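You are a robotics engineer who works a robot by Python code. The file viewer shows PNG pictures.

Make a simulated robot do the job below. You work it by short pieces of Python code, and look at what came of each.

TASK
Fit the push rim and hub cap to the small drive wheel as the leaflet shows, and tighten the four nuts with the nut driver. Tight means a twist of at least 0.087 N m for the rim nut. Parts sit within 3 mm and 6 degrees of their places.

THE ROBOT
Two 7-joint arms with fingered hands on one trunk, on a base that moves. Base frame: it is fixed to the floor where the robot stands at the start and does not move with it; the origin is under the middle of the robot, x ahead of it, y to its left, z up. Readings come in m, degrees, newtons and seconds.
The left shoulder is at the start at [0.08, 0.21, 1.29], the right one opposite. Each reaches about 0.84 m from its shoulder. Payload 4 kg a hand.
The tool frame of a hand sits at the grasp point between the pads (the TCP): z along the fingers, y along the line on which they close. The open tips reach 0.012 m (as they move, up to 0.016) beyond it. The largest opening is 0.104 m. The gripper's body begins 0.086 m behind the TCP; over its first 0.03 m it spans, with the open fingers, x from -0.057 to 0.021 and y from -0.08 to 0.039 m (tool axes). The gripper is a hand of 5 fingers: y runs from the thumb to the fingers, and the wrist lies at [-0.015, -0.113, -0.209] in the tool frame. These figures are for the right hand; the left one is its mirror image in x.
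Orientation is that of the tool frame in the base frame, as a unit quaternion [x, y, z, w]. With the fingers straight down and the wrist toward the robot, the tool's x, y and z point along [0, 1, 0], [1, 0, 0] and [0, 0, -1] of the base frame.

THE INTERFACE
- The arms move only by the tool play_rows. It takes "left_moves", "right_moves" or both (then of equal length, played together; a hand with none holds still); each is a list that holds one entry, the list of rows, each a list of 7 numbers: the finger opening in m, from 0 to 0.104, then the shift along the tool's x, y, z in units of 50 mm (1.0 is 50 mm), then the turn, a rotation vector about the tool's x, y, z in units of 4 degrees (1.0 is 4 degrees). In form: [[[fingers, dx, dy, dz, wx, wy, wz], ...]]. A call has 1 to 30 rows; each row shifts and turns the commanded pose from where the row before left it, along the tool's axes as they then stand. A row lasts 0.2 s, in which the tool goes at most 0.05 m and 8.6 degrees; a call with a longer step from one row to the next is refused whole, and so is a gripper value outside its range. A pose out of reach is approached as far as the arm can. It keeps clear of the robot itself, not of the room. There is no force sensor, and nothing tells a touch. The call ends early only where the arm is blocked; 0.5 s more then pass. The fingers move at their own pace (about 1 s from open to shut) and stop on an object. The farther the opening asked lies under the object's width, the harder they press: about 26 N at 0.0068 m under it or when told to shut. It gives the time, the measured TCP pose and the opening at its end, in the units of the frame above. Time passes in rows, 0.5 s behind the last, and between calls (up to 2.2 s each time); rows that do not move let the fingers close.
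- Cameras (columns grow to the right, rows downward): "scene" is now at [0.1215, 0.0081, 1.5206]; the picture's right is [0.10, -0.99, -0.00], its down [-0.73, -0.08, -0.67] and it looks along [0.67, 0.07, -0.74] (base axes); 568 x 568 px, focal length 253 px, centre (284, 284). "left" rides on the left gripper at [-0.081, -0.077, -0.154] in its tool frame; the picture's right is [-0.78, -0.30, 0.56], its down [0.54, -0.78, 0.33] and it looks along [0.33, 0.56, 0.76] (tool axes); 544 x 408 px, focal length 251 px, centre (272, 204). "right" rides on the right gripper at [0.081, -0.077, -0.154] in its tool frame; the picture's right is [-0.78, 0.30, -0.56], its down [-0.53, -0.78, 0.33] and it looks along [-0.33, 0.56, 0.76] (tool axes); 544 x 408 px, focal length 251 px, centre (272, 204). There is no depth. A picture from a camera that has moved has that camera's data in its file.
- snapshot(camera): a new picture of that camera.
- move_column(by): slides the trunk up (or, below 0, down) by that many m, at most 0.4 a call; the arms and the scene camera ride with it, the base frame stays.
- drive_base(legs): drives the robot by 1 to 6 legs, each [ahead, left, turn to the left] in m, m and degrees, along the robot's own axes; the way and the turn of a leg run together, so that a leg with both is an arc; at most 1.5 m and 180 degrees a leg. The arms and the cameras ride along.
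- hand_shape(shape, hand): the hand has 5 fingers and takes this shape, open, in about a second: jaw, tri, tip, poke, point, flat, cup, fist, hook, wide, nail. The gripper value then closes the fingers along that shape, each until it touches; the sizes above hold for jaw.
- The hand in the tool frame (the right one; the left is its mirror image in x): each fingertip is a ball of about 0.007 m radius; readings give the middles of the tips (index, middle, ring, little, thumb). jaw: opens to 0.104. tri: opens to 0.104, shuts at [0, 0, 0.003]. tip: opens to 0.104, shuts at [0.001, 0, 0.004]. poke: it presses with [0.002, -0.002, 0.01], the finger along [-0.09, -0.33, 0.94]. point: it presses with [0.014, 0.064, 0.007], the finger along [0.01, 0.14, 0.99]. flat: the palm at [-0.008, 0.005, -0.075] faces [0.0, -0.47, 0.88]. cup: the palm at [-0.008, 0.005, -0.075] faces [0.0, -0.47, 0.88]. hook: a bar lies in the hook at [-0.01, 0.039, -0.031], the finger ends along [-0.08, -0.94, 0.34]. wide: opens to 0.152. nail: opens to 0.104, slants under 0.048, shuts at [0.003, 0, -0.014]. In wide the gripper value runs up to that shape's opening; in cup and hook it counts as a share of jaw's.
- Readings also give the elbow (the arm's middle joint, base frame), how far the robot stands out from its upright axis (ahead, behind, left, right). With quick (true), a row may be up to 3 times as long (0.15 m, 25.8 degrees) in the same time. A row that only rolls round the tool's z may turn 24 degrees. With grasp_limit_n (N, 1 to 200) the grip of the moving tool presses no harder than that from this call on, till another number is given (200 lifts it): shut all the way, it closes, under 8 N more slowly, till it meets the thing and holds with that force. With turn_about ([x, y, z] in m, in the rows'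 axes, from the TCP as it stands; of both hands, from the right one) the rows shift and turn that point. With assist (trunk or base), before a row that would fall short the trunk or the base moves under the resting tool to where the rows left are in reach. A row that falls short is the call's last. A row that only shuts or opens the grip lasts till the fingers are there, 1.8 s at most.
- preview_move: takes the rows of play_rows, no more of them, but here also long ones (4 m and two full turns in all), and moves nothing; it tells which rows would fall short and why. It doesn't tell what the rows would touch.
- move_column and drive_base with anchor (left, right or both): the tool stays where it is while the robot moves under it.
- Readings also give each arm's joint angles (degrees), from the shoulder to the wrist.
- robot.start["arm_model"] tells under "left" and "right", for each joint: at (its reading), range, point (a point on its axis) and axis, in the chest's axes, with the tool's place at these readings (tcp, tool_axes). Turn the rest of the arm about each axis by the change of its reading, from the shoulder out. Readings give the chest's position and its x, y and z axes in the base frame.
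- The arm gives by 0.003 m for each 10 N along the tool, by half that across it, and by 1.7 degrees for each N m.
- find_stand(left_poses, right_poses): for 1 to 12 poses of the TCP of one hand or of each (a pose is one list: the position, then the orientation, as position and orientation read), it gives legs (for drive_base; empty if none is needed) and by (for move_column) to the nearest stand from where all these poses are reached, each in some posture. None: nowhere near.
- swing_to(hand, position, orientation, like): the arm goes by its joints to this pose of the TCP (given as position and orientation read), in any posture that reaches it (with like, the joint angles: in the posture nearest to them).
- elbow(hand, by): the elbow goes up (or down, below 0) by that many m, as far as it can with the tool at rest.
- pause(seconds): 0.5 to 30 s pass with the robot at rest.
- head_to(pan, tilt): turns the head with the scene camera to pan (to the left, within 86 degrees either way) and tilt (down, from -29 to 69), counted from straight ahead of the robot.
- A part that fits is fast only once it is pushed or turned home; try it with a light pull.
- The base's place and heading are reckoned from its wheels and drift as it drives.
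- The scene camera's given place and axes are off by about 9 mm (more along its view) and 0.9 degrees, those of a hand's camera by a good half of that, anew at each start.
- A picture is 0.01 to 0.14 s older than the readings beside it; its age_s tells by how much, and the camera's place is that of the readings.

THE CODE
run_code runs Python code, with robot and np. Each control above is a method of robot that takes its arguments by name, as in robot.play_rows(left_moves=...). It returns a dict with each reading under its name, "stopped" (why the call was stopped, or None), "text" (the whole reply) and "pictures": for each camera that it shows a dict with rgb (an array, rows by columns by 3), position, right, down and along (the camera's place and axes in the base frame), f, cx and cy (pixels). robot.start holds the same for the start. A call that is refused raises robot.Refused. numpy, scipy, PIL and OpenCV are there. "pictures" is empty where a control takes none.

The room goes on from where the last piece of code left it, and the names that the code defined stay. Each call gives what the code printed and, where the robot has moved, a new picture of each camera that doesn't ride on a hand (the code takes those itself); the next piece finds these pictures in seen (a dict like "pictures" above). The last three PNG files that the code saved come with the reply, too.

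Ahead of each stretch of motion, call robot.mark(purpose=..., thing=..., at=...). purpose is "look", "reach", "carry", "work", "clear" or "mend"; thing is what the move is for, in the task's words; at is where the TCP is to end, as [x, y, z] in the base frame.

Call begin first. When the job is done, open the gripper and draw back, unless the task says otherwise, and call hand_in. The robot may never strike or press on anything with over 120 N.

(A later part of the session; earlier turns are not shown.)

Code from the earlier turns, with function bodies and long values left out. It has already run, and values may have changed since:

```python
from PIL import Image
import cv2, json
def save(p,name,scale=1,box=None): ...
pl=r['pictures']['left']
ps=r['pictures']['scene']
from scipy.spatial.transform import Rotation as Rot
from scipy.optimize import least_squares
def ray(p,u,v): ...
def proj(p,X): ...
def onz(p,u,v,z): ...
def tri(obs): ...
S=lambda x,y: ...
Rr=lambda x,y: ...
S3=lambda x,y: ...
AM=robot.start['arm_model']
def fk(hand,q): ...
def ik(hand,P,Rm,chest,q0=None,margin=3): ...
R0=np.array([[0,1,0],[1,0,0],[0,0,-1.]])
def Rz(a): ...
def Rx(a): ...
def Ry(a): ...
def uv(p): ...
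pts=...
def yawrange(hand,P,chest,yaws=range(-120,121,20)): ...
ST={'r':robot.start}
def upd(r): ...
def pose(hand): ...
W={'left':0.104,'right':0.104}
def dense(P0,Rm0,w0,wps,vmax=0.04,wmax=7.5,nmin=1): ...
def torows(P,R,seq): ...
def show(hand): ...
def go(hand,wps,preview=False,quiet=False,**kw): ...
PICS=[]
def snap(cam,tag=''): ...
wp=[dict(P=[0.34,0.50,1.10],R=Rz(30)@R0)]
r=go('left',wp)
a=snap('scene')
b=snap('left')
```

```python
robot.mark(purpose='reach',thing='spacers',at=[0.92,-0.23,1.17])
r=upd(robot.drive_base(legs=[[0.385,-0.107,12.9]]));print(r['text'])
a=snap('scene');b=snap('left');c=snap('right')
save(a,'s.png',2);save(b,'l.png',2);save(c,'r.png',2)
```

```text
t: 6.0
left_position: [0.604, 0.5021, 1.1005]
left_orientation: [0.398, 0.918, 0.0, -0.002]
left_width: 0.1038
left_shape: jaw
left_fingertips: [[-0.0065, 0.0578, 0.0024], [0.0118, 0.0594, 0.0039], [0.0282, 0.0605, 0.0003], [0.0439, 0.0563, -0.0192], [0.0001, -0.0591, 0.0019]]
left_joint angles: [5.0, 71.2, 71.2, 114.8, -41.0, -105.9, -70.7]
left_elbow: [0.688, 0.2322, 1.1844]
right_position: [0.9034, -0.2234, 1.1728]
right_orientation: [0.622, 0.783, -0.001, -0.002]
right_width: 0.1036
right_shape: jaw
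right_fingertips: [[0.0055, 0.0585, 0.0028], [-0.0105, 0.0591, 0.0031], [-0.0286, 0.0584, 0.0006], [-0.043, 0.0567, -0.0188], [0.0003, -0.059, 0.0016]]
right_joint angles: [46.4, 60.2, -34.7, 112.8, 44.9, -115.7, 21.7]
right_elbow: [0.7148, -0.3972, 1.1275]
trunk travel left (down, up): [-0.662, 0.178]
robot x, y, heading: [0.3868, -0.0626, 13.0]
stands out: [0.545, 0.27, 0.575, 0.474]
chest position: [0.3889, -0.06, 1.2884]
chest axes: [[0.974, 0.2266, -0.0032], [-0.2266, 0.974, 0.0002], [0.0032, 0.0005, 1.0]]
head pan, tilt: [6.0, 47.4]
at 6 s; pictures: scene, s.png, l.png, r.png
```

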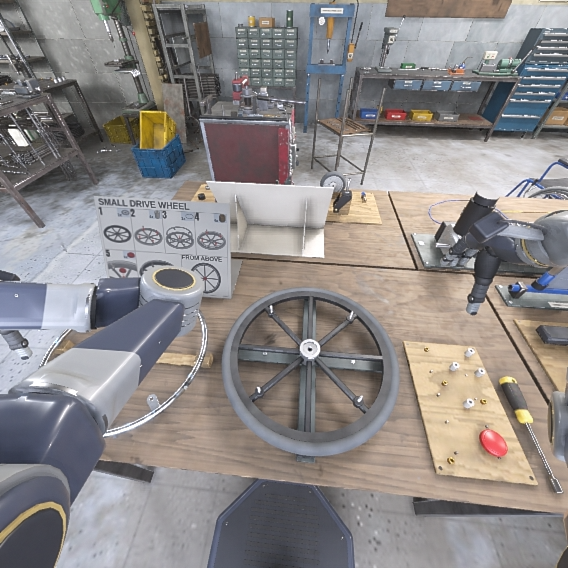

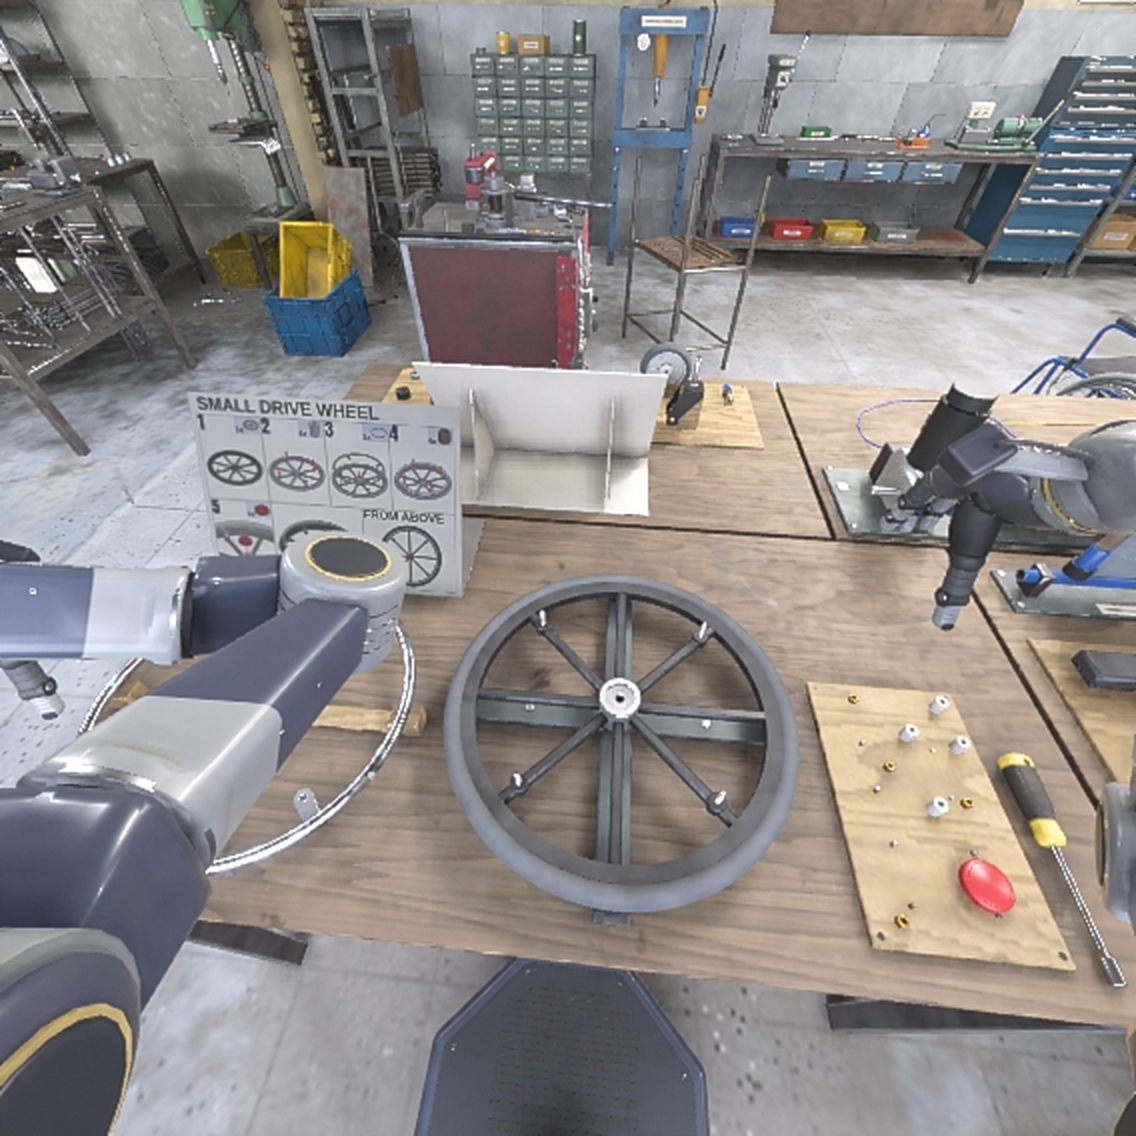

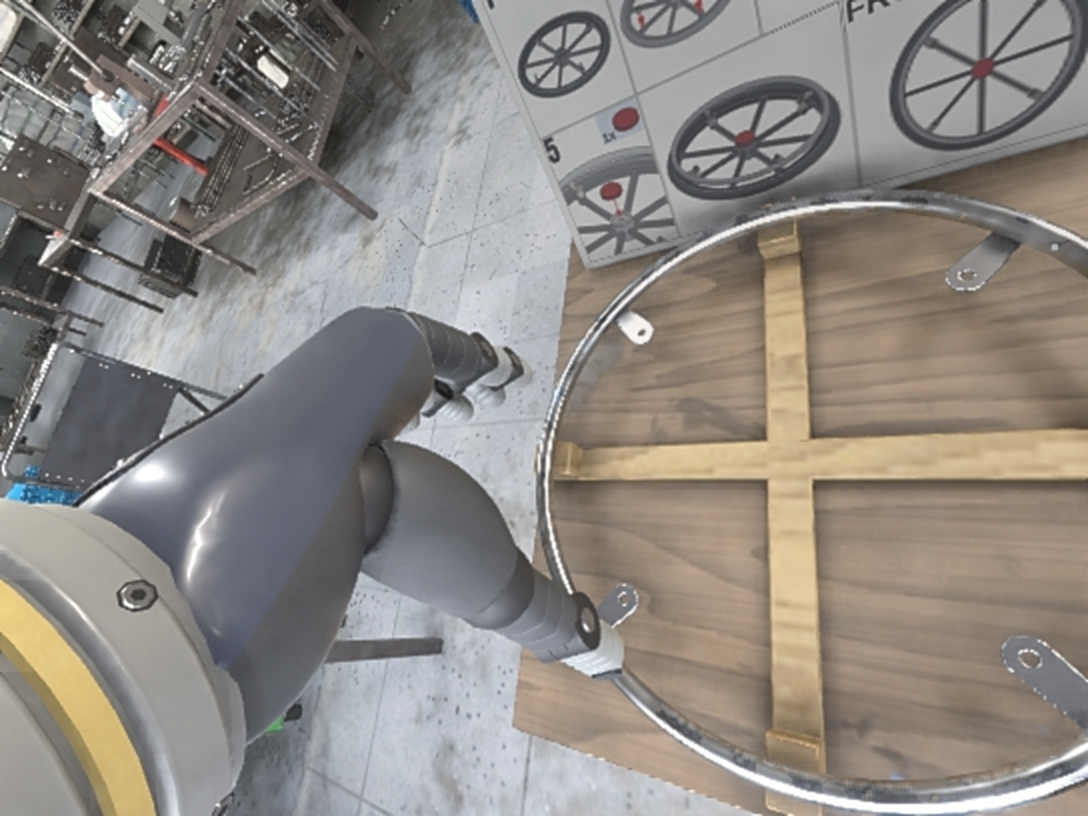

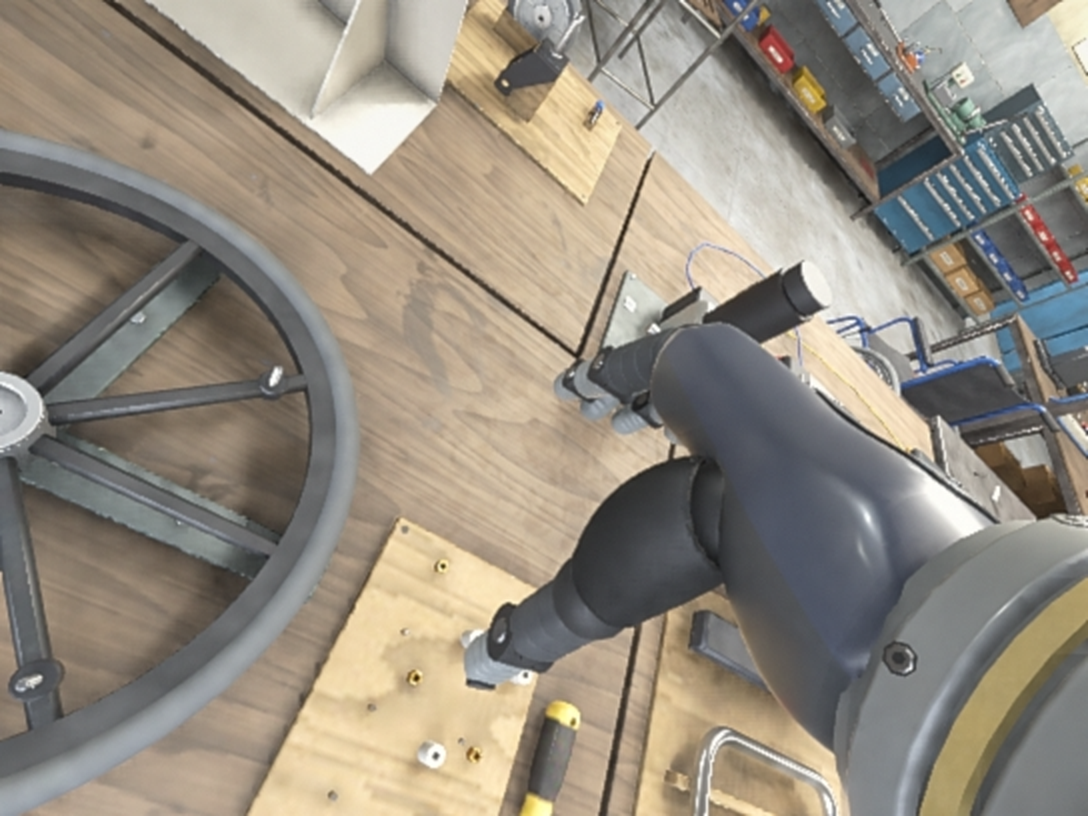

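```python
s1,l1,r1=a,b,c
save(s1,'s.png',6,(395,330,568,500));save(l1,'l.png',4,(250,0,544,140));save(r1,'r.png',6,(170,250,310,408))
```

```text
at 6 s; pictures: s.png, l.png, r.png
```

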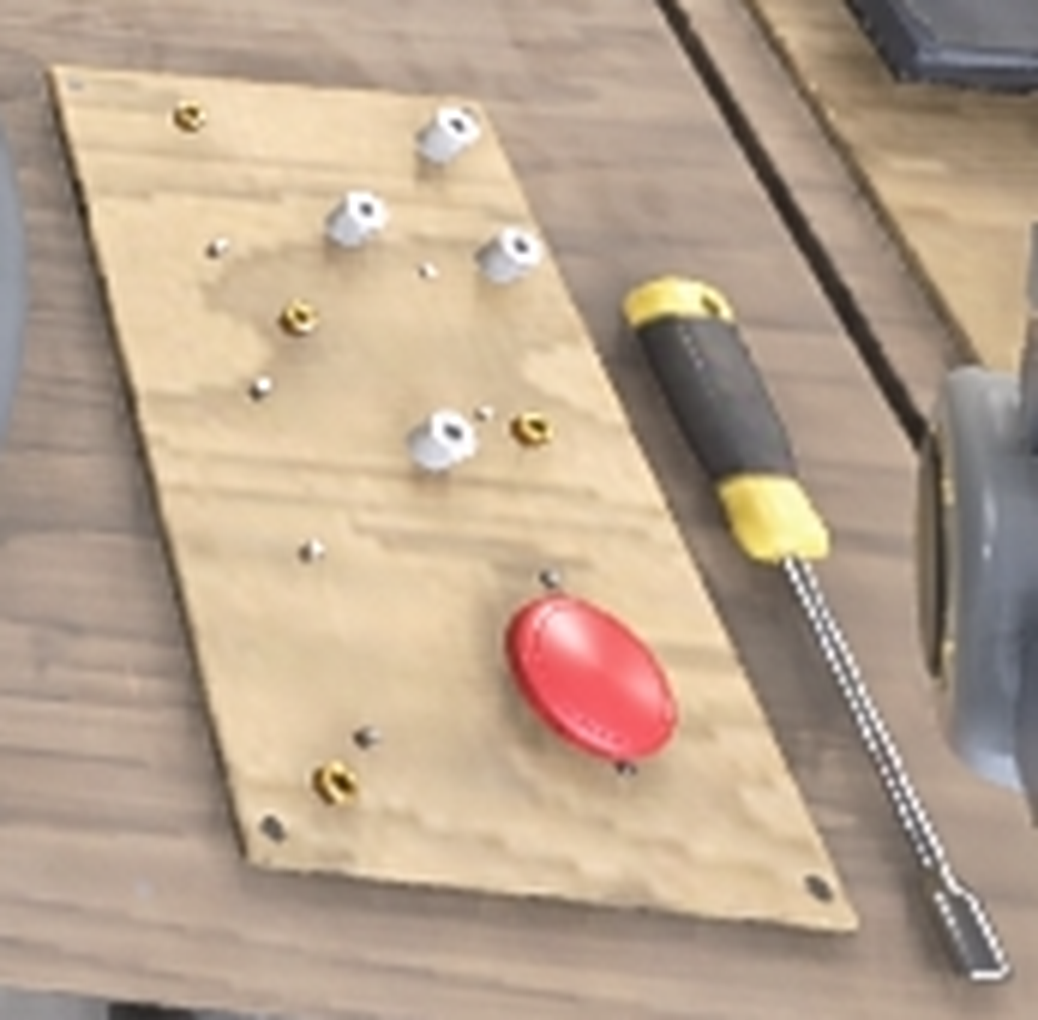

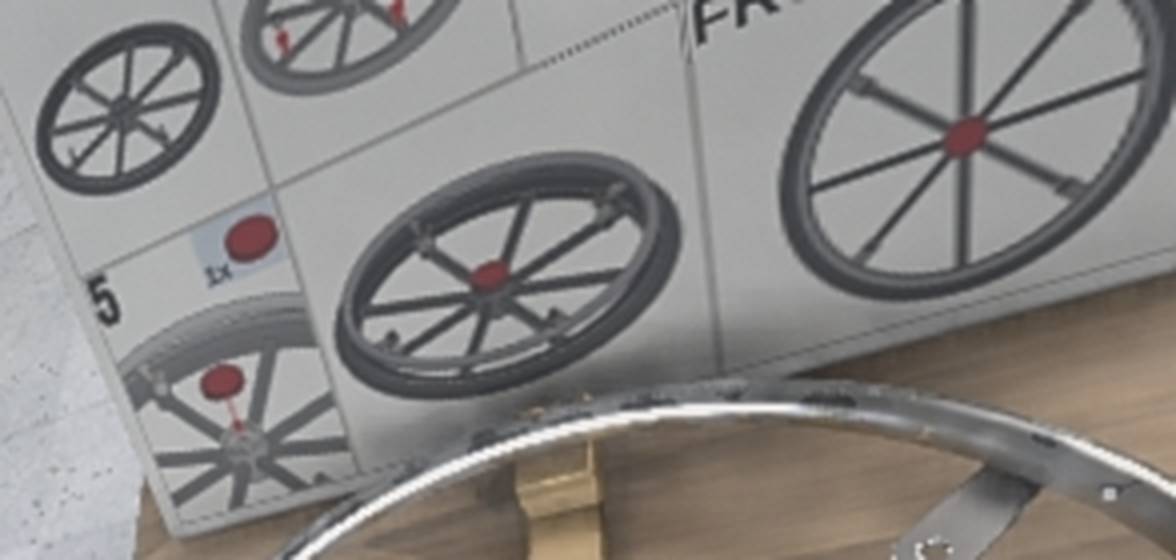

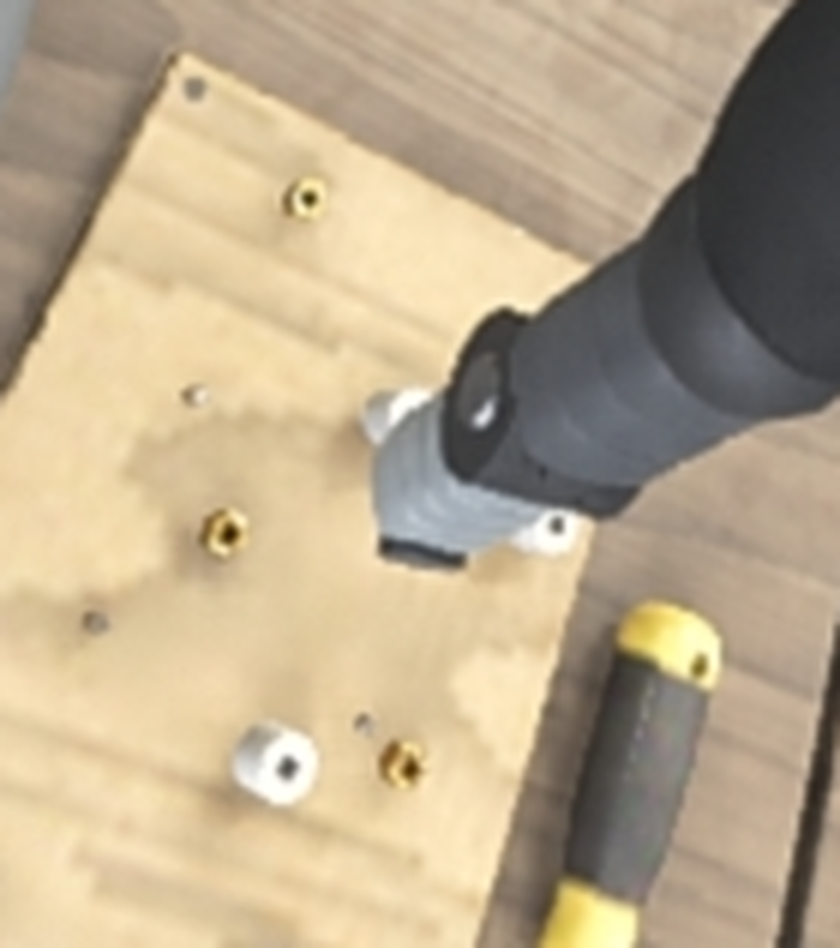

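```python
S6=lambda x,y:(s1,395+x/6,330+y/6)
R6=lambda x,y:(r1,170+x/6,250+y/6)
for n,a_,b_,c_,d_ in [('screwTL',(76,84),(194,88),(130,155),(282,121)),('nut1',(190,116),(307,197),(229,158),(395,212)),('nut2',(300,317),(228,533),(340,279),(405,435)),('nut3',(534,428),(409,767),(538,318),(580,618)),('sp3',(521,246),(557,525),(512,190),(657,461)),('sp4',(453,432),(288,767),(476,315),(507,573))]:
    print(n,tri([S6(*a_),R6(*b_)])[0],tri([S6(*a_),S(*c_)])[0],tri([R6(*b_),Rr(*d_)])[0],tri([S6(*a_),R6(*b_),S(*c_),Rr(*d_)]))
for p in PICS:
    if p['cam']!='scene':
        C=np.stack([p['right'],p['down'],p['along']],1)
        print(p['cam'],p['R'].T@(p['position']-p['P']),(p['R'].T@C).T.ravel())
```

```text
screwTL [ 0.9669 -0.2439  0.8564] [ 0.9491 -0.235   0.8815] [ 0.9689 -0.2479  0.8521] (array([ 0.9662, -0.2444,  0.8603]), [array([ 0.6, -0.5]), array([0.7, 0.3]), array([0.8, 1.6]), array([-1. , -2.7])])
nut1 [ 0.9624 -0.2927  0.8627] [ 0.9451 -0.2819  0.8868] [ 0.9653 -0.2975  0.8555] (array([ 0.9622, -0.293 ,  0.8651]), [array([ 0.3, -0.4]), array([0.7, 0.2]), array([1.1, 1.7]), array([-0.8, -2.9])])
nut2 [ 0.8766 -0.3329  0.8625] [ 0.864  -0.3227  0.8837] [ 0.878  -0.3353  0.8572] (array([ 0.8759, -0.3317,  0.866 ]), [array([-0.7, -0.7]), array([0.7, 1. ]), array([1. , 1.4]), array([-0.3, -2.3])])
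nut3 [ 0.8594 -0.4205  0.8602] [ 0.847  -0.4078  0.883 ] [ 0.86   -0.4207  0.8573] (array([ 0.8578, -0.4171,  0.8662]), [array([-1.4, -1. ]), array([0.8, 1.6]), array([0.6, 1.4]), array([ 0.3, -1.8])])
sp3 [ 0.9321 -0.418   0.8775] [ 0.917  -0.4056  0.9004] [ 0.9349 -0.4224  0.8687] (array([ 0.9312, -0.4171,  0.8804]), [array([-0.9, -0.4]), array([1.3, 1.2]), array([0.5, 1.8]), array([ 0.3, -2.5])])
sp4 [ 0.8407 -0.3818  0.872 ] [ 0.8259 -0.3685  0.9005] [ 0.8414 -0.3819  0.8712] (array([ 0.839 , -0.3786,  0.8807]), [array([-0.9, -1.4]), array([1.4, 2.6]), array([0.3, 1.6]), array([-0.1, -2.1])])
left [-0.0804 -0.0767 -0.1538] [-0.7746 -0.2972  0.5583  0.5364 -0.7764  0.3309  0.335   0.5558  0.7608]
left [-0.0804 -0.0765 -0.1559] [-0.7771 -0.2956  0.5557  0.5335 -0.7778  0.3324  0.334   0.5547  0.762 ]
right [ 0.0821 -0.0763 -0.1522] [-0.7755  0.2959 -0.5577 -0.5354 -0.7762  0.3328 -0.3343  0.5567  0.7604]
at 6 s; pictures: none, as the robot has not moved
```

```python
RT=Rz(13)@R0
robot.mark(purpose='reach',thing='spacer',at=[0.841,-0.382,0.865])
r=upd(robot.hand_shape(shape='tri',hand='right'));print(r['right_fingertips'],r['right_width'])
CMD={}
CMD['right']=(pose('right')[0],pose('right')[1]);CMD['left']=pose('left')
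def go(hand,wps,preview=False,quiet=False,**kw):
    P,R=CMD[hand];seq=dense(P,R,W[hand],wps);rows=torows(P,R,seq)
    if preview:
        r=robot.preview_move(**{hand+'_moves':[rows]});print(len(rows),r['text']);return r
    for i in range(0,len(rows),30):
        r=upd(robot.play_rows(**{hand+'_moves':[rows[i:i+30]]},**kw))
        if r.get('stopped'): break
    W[hand]=seq[-1][2];CMD[hand]=(seq[-1][0],seq[-1][1])
    if r.get('stopped'): print(r['text']);CMD[hand]=pose(hand)
    if not quiet:
        show(hand);P,R=pose(hand);print('   read-cmd mm',np.round((P-CMD[hand][0])*1000,1),'deg',np.round(np.degrees(Rot.from_matrix(R@CMD[hand][1].T).as_rotvec()),2))
    return r
def snap(cam,tag=''):
    r=robot.snapshot(camera=cam);p=r['pictures'][cam];p=dict(p);p['cam']=cam;p['tag']=tag;p['id']=len(PICS)
    if cam!='scene': p['P'],p['R']=pose(cam);p['cmd']=CMD[cam]
    p['state']={k:v for k,v in ST['r'].items() if k not in('pictures','text')}
    PICS.append(p);return p
wp=[dict(P=[0.80,-0.36,1.02],R=RT,w=0.05)]
r=go('right',wp);print(r['right_fingertips'])
r2=snap('right');save(r2,'r.png',2)
```

```text
[[0.008, 0.0586, 0.0027], [-0.0088, 0.0585, 0.0034], [-0.026, -0.007, -0.053], [-0.0367, -0.0086, -0.0561], [0.0003, -0.059, 0.0016]] 0.1019
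right t 9.2 P [ 0.7993 -0.359   1.0196] rpy [ 0.02  0.16 13.07] w 0.0491 q [89.1, 17.3, -39.9, 124.6, 39.1, -105.1, -26.1]
   read-cmd mm [-0.7  1.  -0.4] deg [-0.02  0.16  0.07]
[[0.0092, 0.0314, 0.0038], [-0.0092, 0.0327, 0.0038], [-0.0248, -0.0072, -0.0552], [-0.0358, -0.009, -0.0624], [0.0004, -0.0325, 0.0032]]
at 9 s; pictures: scene, r.png
```

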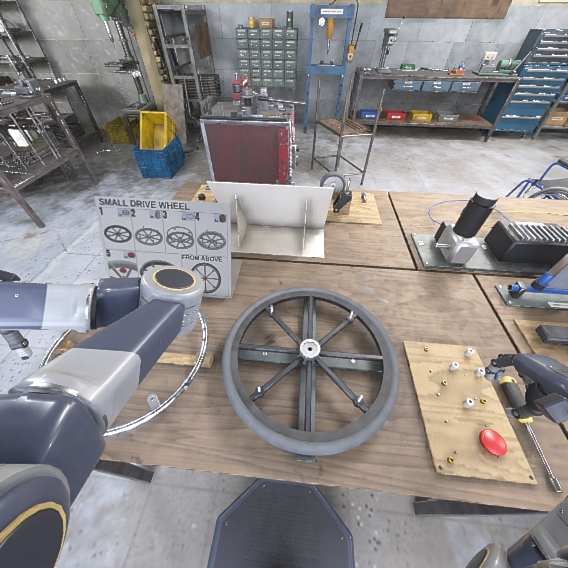

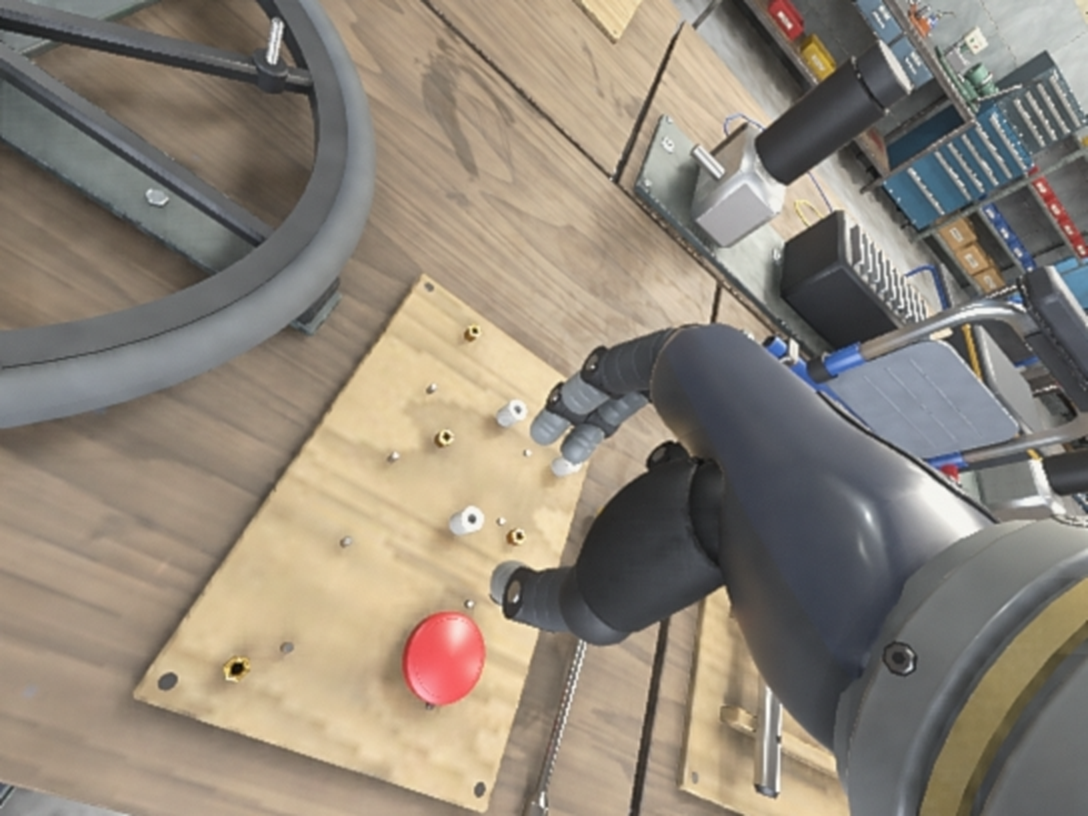

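```python
print(tri([R6(288,767),(r2,471/2,518/2)]),tri([R6(228,533),(r2,446/2,437/2)]),tri([R6(194,88),(r2,429/2,287/2)]))
r=go('right',[dict(P=[0.835,-0.381,0.935],R=RT,w=0.04,v=0.03)]);print(r['right_fingertips'])
r3=snap('right');save(r3,'r.png',2);save(r3,'r2.png',6,(170,190,330,380))
```

```text
(array([ 0.8415, -0.3796,  0.8708]), [array([0.3, 0. ]), array([-0.5, -0. ])]) (array([ 0.8779, -0.3328,  0.8603]), [array([0.7, 0. ]), array([-0.8, -0.1])]) (array([ 0.9692, -0.2454,  0.8521]), [array([0.6, 0. ]), array([-0.8, -0.1])])
right t 10.4 P [ 0.8324 -0.3802  0.9325] rpy [ 0.11  0.23 13.07] w 0.0404 q [89.3, 9.4, -40.4, 109.9, 32.6, -89.6, -40.0]
   read-cmd mm [-2.6  0.8 -2.5] deg [0.05 0.25 0.07]
[[0.0093, 0.0265, 0.0038], [-0.009, 0.0272, 0.0044], [-0.0248, -0.0072, -0.0552], [-0.0358, -0.009, -0.0624], [-0.0004, -0.0283, 0.0031]]
at 10 s; pictures: scene, r.png, r2.png
```

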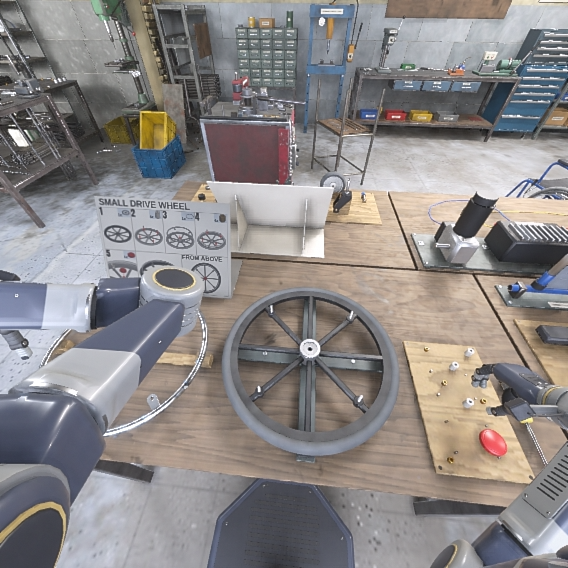

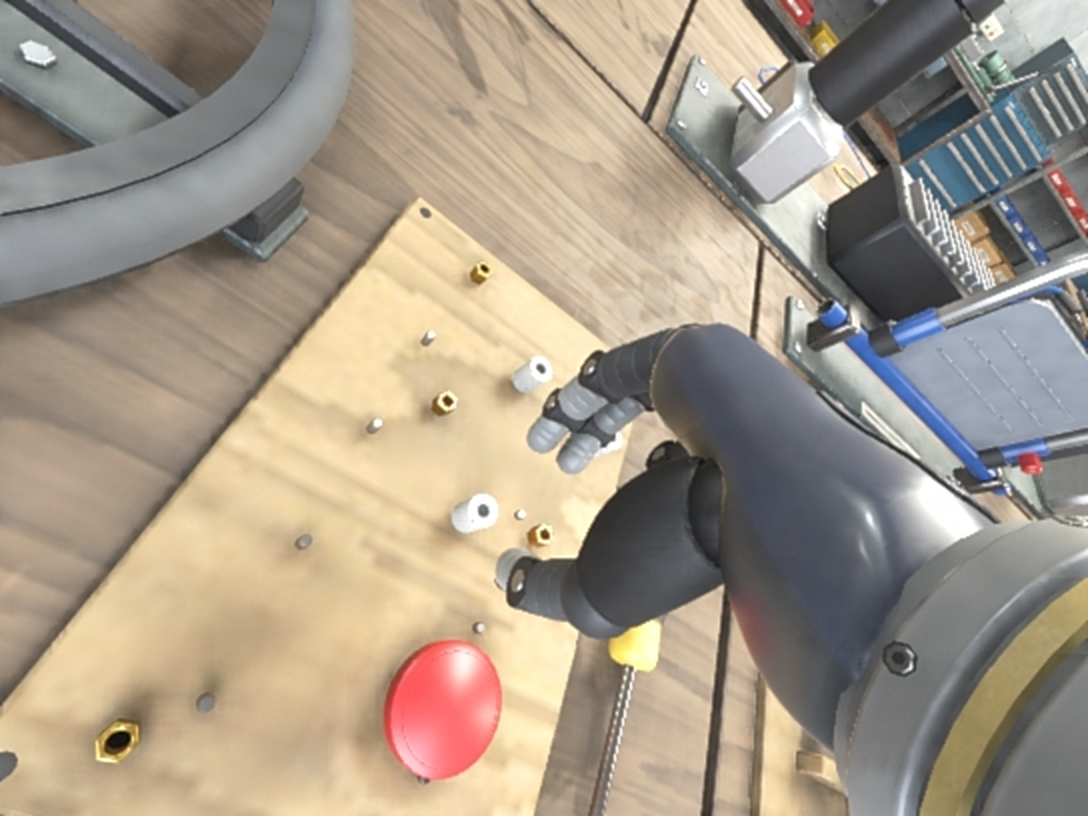

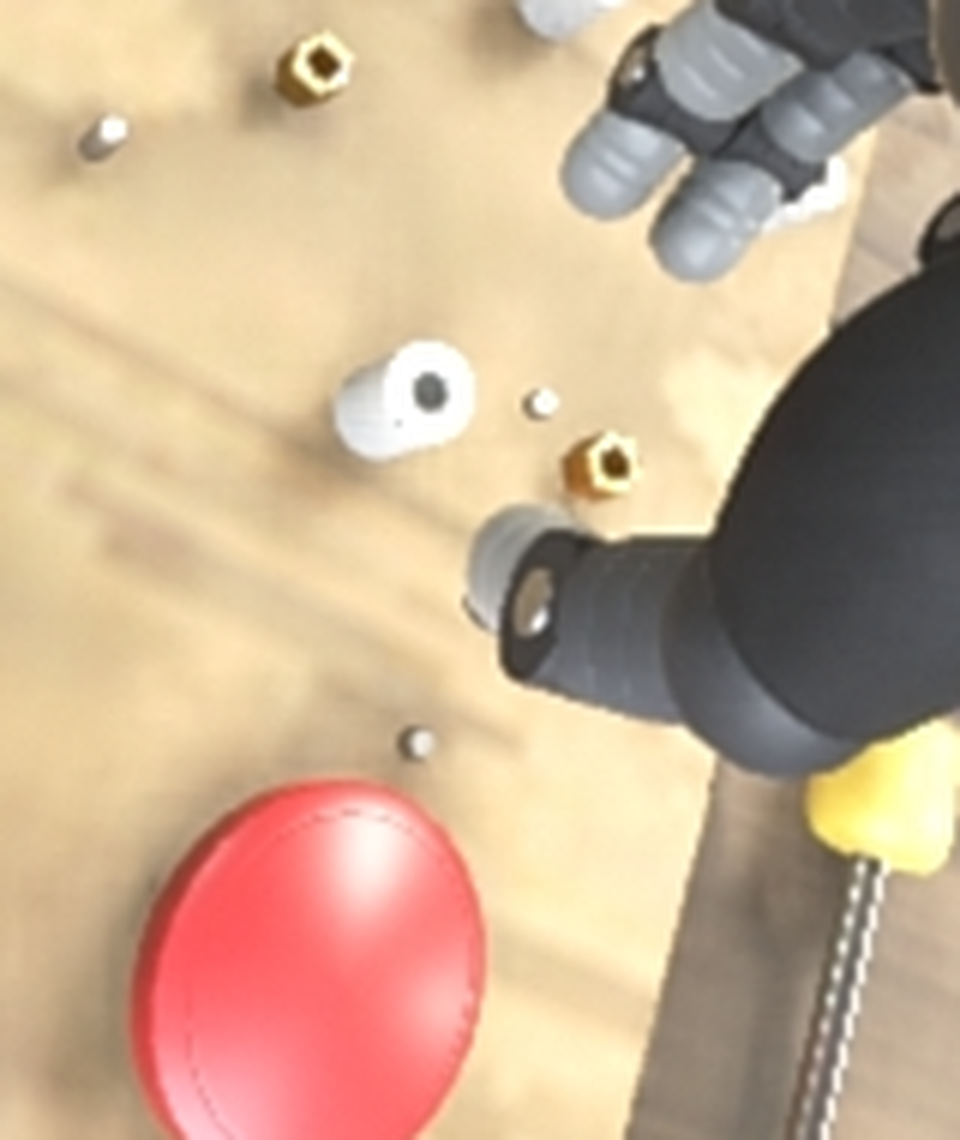

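```python
import scipy.sparse as sp, scipy.sparse.linalg as spl
from scipy import ndimage as ndi
def skew(v): return np.array([[0,-v[2],v[1]],[v[2],0,-v[0]],[-v[1],v[0],0]])
def orth(M):
    u,_,vt=np.linalg.svd(M);return u@vt
def expm(w): return Rot.from_rotvec(w).as_matrix()
MOUNT={'right':(np.array([0.081,-0.077,-0.154]),orth(np.array([[-0.7760,0.2962,-0.5570],[-0.5350,-0.7768,0.3322],[-0.3343,0.5557,0.7612]]).T)),
       'left':(np.array([-0.081,-0.077,-0.154]),orth(np.array([[-0.7760,-0.2962,0.5570],[0.5350,-0.7768,0.3322],[0.3343,0.5557,0.7612]]).T))}
EXT={c:np.zeros(6) for c in('left','right','scene')}  # t(cam axes), rotvec
VIEWS=[];LM=[]
def rep(p): return np.array(p['position']),orth(np.stack([p['right'],p['down'],p['along']],1))
def prior_pose(p):
    o,C=rep(p);e=EXT[p['cam']]
    return o+C@e[:3],C@expm(e[3:])
def cam(p):
    o,C=p['est'] if 'est' in p else prior_pose(p)
    return dict(position=o,right=C[:,0],down=C[:,1],along=C[:,2],f=p['f'],cx=p['cx'],cy=p['cy'])
def toolpose(p):
    o,C=p['est'];e=EXT[p['cam']];t,M=MOUNT[p['cam']]
    Cn=C@expm(-e[3:]);on=o-Cn@e[:3];R=Cn@M.T
    return on-R@t,R
def handmask(p):
    m=np.ones(p['rgb'].shape[:2],np.uint8)
    if p['cam']=='scene': return m
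    poly=np.array([(355,155),(395,175),(450,235),(544,250),(544,408),(410,408),(400,365),(355,300),(300,330),(235,345),(225,300),(250,250),(255,205),(290,165)])
    if p['cam']=='left': poly=np.stack([544-poly[:,0],poly[:,1]],1)
    cv2.fillPoly(m,[poly.astype(np.int32)],0);return m
def prep(p):
    if 'g' not in p:
        g=p['rgb'].astype(np.float32)@np.array([.3,.45,.25],np.float32)
        p['g']=cv2.GaussianBlur(g,(0,0),0.7);p['mask']=handmask(p)
HP=7
_gy,_gx=np.mgrid[-HP:HP+1,-HP:HP+1].astype(float)
def samp(g,u,v): return cv2.remap(g,(u-.5).astype(np.float32),(v-.5).astype(np.float32),cv2.INTER_CUBIC,borderMode=cv2.BORDER_REPLICATE)
def rays(c,u,v): return c['along']+np.multiply.outer((u-c['cx'])/c['f'],c['right'])+np.multiply.outer((v-c['cy'])/c['f'],c['down'])
def template(pa,uva,pb,X):
    ca,cb=cam(pa),cam(pb);ub=proj(cb,X)
    d=rays(cb,ub[0]+_gx,ub[1]+_gy);Y=cb['position']+d*((X[2]-cb['position'][2])/d[...,2])[...,None]
    q=proj(ca,Y)+(uva-proj(ca,X))
    if q.min()<1 or q[...,0].max()>pa['g'].shape[1]-1 or q[...,1].max()>pa['g'].shape[0]-1: return None,ub,0
    s=np.sqrt(abs(np.linalg.det(np.stack([q[HP,HP+1]-q[HP,HP],q[HP+1,HP]-q[HP,HP]]))))
    g=pa['g']
    if s>1.3:
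        k=round(min(s,3)*2)/2
        if ('g',k) not in pa: pa[('g',k)]=cv2.GaussianBlur(g,(0,0),0.85*np.sqrt(k*k-1))
        g=pa[('g',k)]
    return samp(g,q[...,0],q[...,1]),ub,s
def inview(p,uv,m=HP+3):
    h,w=p['g'].shape
    return m<uv[0]<w-m and m<uv[1]<h-m and p['mask'][int(uv[1]),int(uv[0])]
def match(pa,uva,pb,X,rad=4,thr=0.85):
    T,ub,s=template(pa,uva,pb,X)
    if T is None or not inview(pb,ub) or s<0.5 or s>2.6: return None
    yy,xx=np.mgrid[-HP-rad:HP+rad+1,-HP-rad:HP+rad+1]
    I=samp(pb['g'],ub[0]+xx,ub[1]+yy);c=cv2.matchTemplate(I,T,cv2.TM_CCOEFF_NORMED)
    j,i=np.unravel_index(c.argmax(),c.shape)
    if c[j,i]<thr-0.07: return None
    uv=ub+[i-rad,j-rad];T0=T-T.mean();nT=np.linalg.norm(T0)
    if nT<1e-3: return None
    ty,tx=np.gradient(T0);J=np.stack([tx.ravel(),ty.ravel()],1);J=J-J.mean(0);t=T0.ravel()/nT;J=J-np.outer(t,t@J);H=J.T@J
    for it in range(6):
        I=samp(pb['g'],uv[0]+_gx,uv[1]+_gy).ravel();I=I-I.mean();I=I*nT/(np.linalg.norm(I)+1e-6)
        e=I-T0.ravel();st=-np.linalg.solve(H+1e-3*np.trace(H)*np.eye(2),J.T@e);uv=uv+np.clip(st,-.7,.7)
        if abs(st).max()<.01:break
    ncc=I@T0.ravel()/nT**2
    if ncc<thr or abs(uv-ub).max()>rad+1 or not inview(pb,uv): return None
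    cov=np.linalg.inv(H+1e-6*np.eye(2))*(e@e/len(e))*12+np.eye(2)*0.12**2
    return uv,np.linalg.cholesky(np.linalg.inv(cov)).T,ncc
def track(p,rad=4):
    o=cam(p)['position'];c=cam(p);n=0
    for L in LM:
        if L.get('name') or L.get('dead'): continue
        L['obs'].pop(p['id'],None) if L['ref']!=p['id'] else None
        if L['ref']==p['id']: continue
        if (L['X']-o)@c['along']<0.05 or not inview(p,proj(c,L['X'])): continue
        pa=PICS[L['ref']]
        da=cam(pa)['position']-L['X'];db=o-L['X']
        if da@db/np.linalg.norm(da)/np.linalg.norm(db)<0.6: continue
        m=match(pa,L['obs'][L['ref']][0],p,L['X'],rad)
        if m: L['obs'][p['id']]=(m[0],m[1]);n+=1
    return n
def spawn(p,others,zr=(0.835,0.93),nmax=150):
    m=cv2.erode(p['mask'],np.ones((2*HP+1,2*HP+1),np.uint8));m[:HP+4]=0;m[-HP-4:]=0;m[:,:HP+4]=0;m[:,-HP-4:]=0
    c=cam(p);yy,xx=np.mgrid[:m.shape[0],:m.shape[1]];d=rays(c,xx+.5,yy+.5)
    t=(0.85-c['position'][2])/np.minimum(d[...,2],-1e-3);Y=c['position']+d*t[...,None];U=Y@Rz(13)
    m[(U[...,0]<0.56)|(U[...,0]>1.2)|(U[...,1]<-0.85)|(U[...,1]>0.55)|(t>0.8)]=0
    for L in LM:
        if p['id'] in L['obs'] and not L.get('name'):
            da=np.linalg.norm(cam(PICS[L['ref']])['position']-L['X']);db=np.linalg.norm(c['position']-L['X'])
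            if da<1.35*db: cv2.circle(m,tuple(int(x) for x in L['obs'][p['id']][0]),9,0,-1)
    pts=cv2.goodFeaturesToTrack(p['g'],nmax,0.0008,11,mask=m,blockSize=9);n=0
    if pts is None: return 0
    for uv in pts[:,0]+.5:
        uv=uv.astype(float);zs=np.arange(zr[0],zr[1],0.003);sc=np.zeros(len(zs));cnt=np.zeros(len(zs))
        for q in others:
            if np.linalg.norm(cam(q)['position']-c['position'])<0.02: continue
            if not inview(q,proj(cam(q),onz(c,*uv,0.86))): continue
            for k,z in enumerate(zs):
                T,ub,s=template(p,uv,q,onz(c,*uv,z))
                if T is None or not inview(q,ub): continue
                yy,xx=np.mgrid[-HP-1:HP+2,-HP-1:HP+2]
                sc[k]+=max(0.3,cv2.matchTemplate(samp(q['g'],ub[0]+xx,ub[1]+yy),T,cv2.TM_CCOEFF_NORMED).max())-0.3;cnt[k]+=1
        if sc.max()<0.5: continue
        top=zs[sc>sc.max()-0.02];X=onz(c,*uv,np.median(top))
        L=dict(X=X,ref=p['id'],obs={p['id']:(uv,np.eye(2)/0.12)})
        for q in others:
            mm=match(p,uv,q,X,3)
            if mm: L['obs'][q['id']]=(mm[0],mm[1])
        if len(L['obs'])>1: LM.append(L);n+=1
    return n
SIGP,SIGR=0.0009,np.radians(0.13)
EXTRA=[]   # extra residuals on EXT: (cam, point in tool frame, uv, sigma px)
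def ba(iters=6,verbose=True,fixed=()):
    V=VIEWS;vi={p['id']:i for i,p in enumerate(V)};cams=['left','right','scene'];nv=len(V)
    for p in V:
        if 'est' not in p: p['est']=prior_pose(p)
    Ls=[L for L in LM if sum(k in vi for k in L['obs'])>=(1 if 'zp' in L else 2)]
    oi=[];ol=[];ouv=[];oW=[]
    for j,L in enumerate(Ls):
        for k,(uv,Wm) in L['obs'].items():
            if k in vi: oi.append(vi[k]);ol.append(j);ouv.append(uv);oW.append(Wm)
    oi,ol,ouv,oW=np.array(oi),np.array(ol),np.array(ouv),np.array(oW)
    F=np.array([p['f'] for p in V])[oi];CC=np.array([[p['cx'],p['cy']] for p in V])[oi]
    nc=18+6*nv;N=nc+3*len(Ls)
    for it in range(iters):
        O=np.array([p['est'][0] for p in V]);C=np.array([p['est'][1] for p in V]);X=np.array([L['X'] for L in Ls])
        Y=np.einsum('nji,nj->ni',C[oi],X[ol]-O[oi]);r=Y[:,:2]/Y[:,2:]*F[:,None]+CC-ouv
        Jp=np.zeros((len(Y),2,3));Jp[:,0,0]=Jp[:,1,1]=F/Y[:,2];Jp[:,:,2]=-F[:,None]*Y[:,:2]/Y[:,2:]**2
        rw=np.einsum('nij,nj->ni',oW,r);e=np.linalg.norm(rw,axis=1);k=2.0 if it>1 else 6;w=1/np.sqrt(1+(e/k)**2)
        Jp=oW@Jp*w[:,None,None];rw=rw*w[:,None]
        JX=Jp@C[oi].transpose(0,2,1);SK=np.zeros((len(Y),3,3));SK[:,0,1]=-Y[:,2];SK[:,0,2]=Y[:,1];SK[:,1,0]=Y[:,2];SK[:,1,2]=-Y[:,0];SK[:,2,0]=-Y[:,1];SK[:,2,1]=Y[:,0]
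        Jall=np.concatenate([-JX,Jp@SK,JX],2)
        cols=np.concatenate([18+6*oi[:,None]+np.arange(6),nc+3*ol[:,None]+np.arange(3)],1)
        J=sp.csr_matrix((Jall.ravel(),(np.repeat(np.arange(2*len(Y)),9),np.repeat(cols,2,0).ravel())),shape=(2*len(Y),N))
        H=(J.T@J).tocsc();g=J.T@rw.ravel()
        Hc=H[:nc,:nc].toarray();gc=g[:nc].copy()
        def add(idx,Jb,rb):
            Hc[np.ix_(idx,idx)]+=Jb.T@Jb;gc[idx]+=Jb.T@rb
        for ci,cn in enumerate(cams):
            s=np.r_[[0.006 if cn=='scene' else 0.0035]*3,[np.radians(.6 if cn=='scene' else .35)]*3]
            add(np.arange(6)+6*ci,np.diag(1/s),EXT[cn]/s)
        for cn,pt,uv,sg in EXTRA:
            def fe(e_):
                t,M=MOUNT[cn];y=expm(e_[3:]).T@(M.T@(pt-t)-e_[:3]);return (y[:2]/y[2]*250.9+[272,204]-uv)/sg
            f0=fe(EXT[cn]);Jb=np.stack([(fe(EXT[cn]+1e-6*np.eye(6)[i])-f0)/1e-6 for i in range(6)],1)
            add(np.arange(6)+6*cams.index(cn),Jb,f0)
        for i,p in enumerate(V):
            o,Cp=prior_pose(p);_,Cr=rep(p);ci=cams.index(p['cam']);sP=SIGP*p.get('loose',1);sR=SIGR*p.get('loose',1)
            rb=np.r_[(p['est'][0]-o)/sP,Rot.from_matrix(Cp.T@p['est'][1]).as_rotvec()/sR]
            Jb=np.zeros((6,12));Jb[:3,:3]=-Cr/sP;Jb[3:,3:6]=-np.eye(3)/sR;Jb[:3,6:9]=np.eye(3)/sP;Jb[3:,9:]=np.eye(3)/sR
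            add(np.r_[np.arange(6)+6*ci,18+6*i+np.arange(6)],Jb,rb)
        Hp=np.zeros((len(Ls),3,3));np.add.at(Hp,ol,JX.transpose(0,2,1)@JX);Hp+=np.eye(3)*(1/0.05**2);gp=g[nc:].reshape(-1,3).copy()
        for j,L in enumerate(Ls):
            if 'zp' in L: Hp[j,2,2]+=1/L['zp'][1]**2;gp[j,2]+=(L['X'][2]-L['zp'][0])/L['zp'][1]**2
        Hi=sp.bsr_matrix((np.linalg.inv(Hp),np.arange(len(Ls)),np.arange(len(Ls)+1))).tocsr();B=H[:nc,nc:].tocsr()
        BH=B@Hi;Sm=Hc-(BH@B.T).toarray();dc=-np.linalg.solve(Sm,gc-BH@gp.ravel());dp=-(Hi@(gp.ravel()+B.T@dc)).reshape(-1,3)
        for ci,cn in enumerate(cams): EXT[cn]=EXT[cn]+dc[6*ci:6*ci+6]
        for i,p in enumerate(V): d=dc[18+6*i:24+6*i];p['est']=(p['est'][0]+d[:3],p['est'][1]@expm(d[3:]))
        for L,d in zip(Ls,dp): L['X']=L['X']+np.clip(d,-.02,.02)
    ST['cov']=np.linalg.inv(Sm)
    for j,i,ee in zip(ol,oi,e):
        L=Ls[j]
        if ee>6 and not L.get('name') and V[i]['id']!=L['ref']: L['obs'].pop(V[i]['id'])
    if verbose:
        print('pts',len(Ls),'obs',len(oi),'median px',np.median(np.linalg.norm(r,axis=1)).round(3),'med e',np.median(e).round(2),'out',(e>6).sum())
        sd=np.sqrt(np.diag(ST['cov']))
        for ci,cn in enumerate(cams):
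            if any(p['cam']==cn for p in V): print(cn,np.round(EXT[cn][:3]*1000,1),np.round(np.degrees(EXT[cn][3:]),2),'sd',np.round(sd[6*ci:6*ci+3]*1000,1),np.round(np.degrees(sd[6*ci+3:6*ci+6]),2))
import time;t0=time.time()
for p in (r1,r2,r3): prep(p);p['est']=prior_pose(p);VIEWS.append(p)
print(spawn(r2,[r1,r3]),spawn(r3,[r1,r2]));ba();print(time.time()-t0)
for p in (r1,r2,r3): print(track(p,2))
ba()
def dbg(p,name='d.png',s=2):
    im=cv2.resize(p['rgb'],None,fx=s,fy=s,interpolation=cv2.INTER_CUBIC)
    for L in LM:
        if p['id'] in L['obs']:
            uv=L['obs'][p['id']][0]*s;cv2.circle(im,(int(uv[0]),int(uv[1])),2,(255,0,0),-1);cv2.putText(im,'%d'%round((L['X'][2]-.8)*1000),(int(uv[0]),int(uv[1])),0,.35,(0,0,255),1)
    Image.fromarray(im).save(name)
dbg(r3)
for p in VIEWS: print(np.round((p['est'][0]-prior_pose(p)[0])*1000,2),np.round(np.degrees(Rot.from_matrix(p['est'][1]@prior_pose(p)[1].T).as_rotvec()),2))
```

```text
96 110
pts 206 obs 482 median px 0.076 med e 0.45 out 12
right [-0.1  0.   0. ] [-0.14  0.07 -0.25] sd [2.6 2.6 2.6] [0.21 0.27 0.26]
2.749382734298706
89
102
79
pts 197 obs 467 median px 0.076 med e 0.46 out 6
right [-0.   0.1  0. ] [-0.12  0.07 -0.23] sd [2.7 2.6 2.7] [0.21 0.27 0.26]
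[ 0.1  -0.2   0.43] [-0.04 -0.06 -0.02]
[ 0.08  0.07 -0.9 ] [-0.04  0.02  0.02]
[-0.18  0.13  0.47] [0.05 0.05 0.02]
at 10 s; pictures: d.png
```

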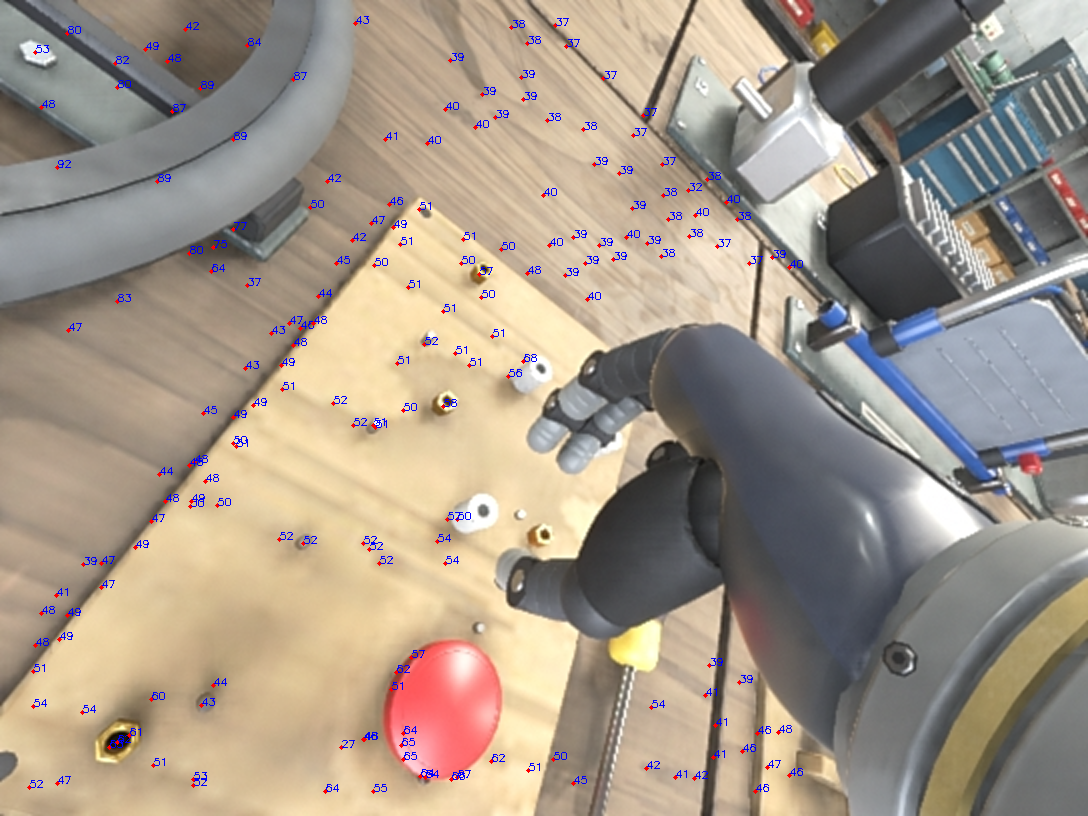

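```python
def toolcam(cn):
    t,M=MOUNT[cn];e=EXT[cn];C=M@expm(e[3:])
    return dict(position=t+M@e[:3],right=C[:,0],down=C[:,1],along=C[:,2],f=250.9,cx=272.,cy=204.)
def crop(p,c,half,s,marks=(),circ=(),lines=(),enh=False):
    hx,hy=(half,half) if np.isscalar(half) else half
    x0,y0=int(round(c[0]-hx)),int(round(c[1]-hy))
    im=np.array(Image.fromarray(p['rgb']).crop((x0,y0,x0+2*hx,y0+2*hy)).resize((2*hx*s,2*hy*s),Image.BICUBIC))
    if enh: im=(255*(im/255.)**enh).astype(np.uint8)
    T=lambda uv:((np.asarray(uv)-[x0,y0])*s-.5)
    for m in marks:
        q=T(m);cv2.drawMarker(im,(int(round(q[0])),int(round(q[1]))),(255,0,0),cv2.MARKER_CROSS,9,1)
    for m,r_ in circ:
        q=T(m);cv2.circle(im,(int(q[0]*16),int(q[1]*16)),int(r_*s*16),(0,255,0),1,cv2.LINE_AA,4)
    for l in lines:
        cv2.polylines(im,[(T(l)*16).astype(np.int32)],False,(0,255,0),1,cv2.LINE_AA,4)
    for k in range((x0//10+1)*10,x0+2*hx,10):
        cv2.line(im,((k-x0)*s,0),((k-x0)*s,6),(0,0,255),1);cv2.putText(im,str(k),((k-x0)*s-10,16),0,.33,(0,0,255),1)
    for k in range((y0//10+1)*10,y0+2*hy,10):
        cv2.line(im,(0,(k-y0)*s),(6,(k-y0)*s),(0,0,255),1);cv2.putText(im,str(k),(7,(k-y0)*s+4),0,.33,(0,0,255),1)
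    return im
def put(name,*ims):
    h=max(i.shape[0] for i in ims);Image.fromarray(np.hstack([np.pad(i,((0,h-i.shape[0]),(0,4),(0,0))) for i in ims])).save(name)
def tipcirc(p,idx=(0,1,4),r=0.007):
    tc=toolcam(p['cam']);out=[]
    for i in idx:
        X=np.array(p['state'][p['cam']+'_fingertips'][i]);out.append((proj(tc,X),r*250.9/((X-tc['position'])@tc['along'])))
    return out
put('d.png',crop(r3,(275,255),(45,55),7,circ=tipcirc(r3)),crop(r2,(275,255),(45,55),7,circ=tipcirc(r2)))
put('e.png',crop(l1,(270,260),(70,90),5,circ=tipcirc(l1,range(5))),crop(r1,(275,260),(70,90),5,circ=tipcirc(r1,range(5))))
print(tipcirc(r3),tipcirc(r2))
```

```text
[(array([269.7075, 216.3184]), np.float64(8.710892638131106)), (array([286.6535, 227.3165]), np.float64(8.41869024802438)), (array([257.1195, 286.8537]), np.float64(10.095797483981347))] [(array([271.6301, 211.5461]), np.float64(8.59365248276847)), (array([289.002 , 221.8434]), np.float64(8.312690304459123)), (array([254.0774, 292.2655]), np.float64(10.2442968812828))]
at 10 s; pictures: d.png, e.png
```

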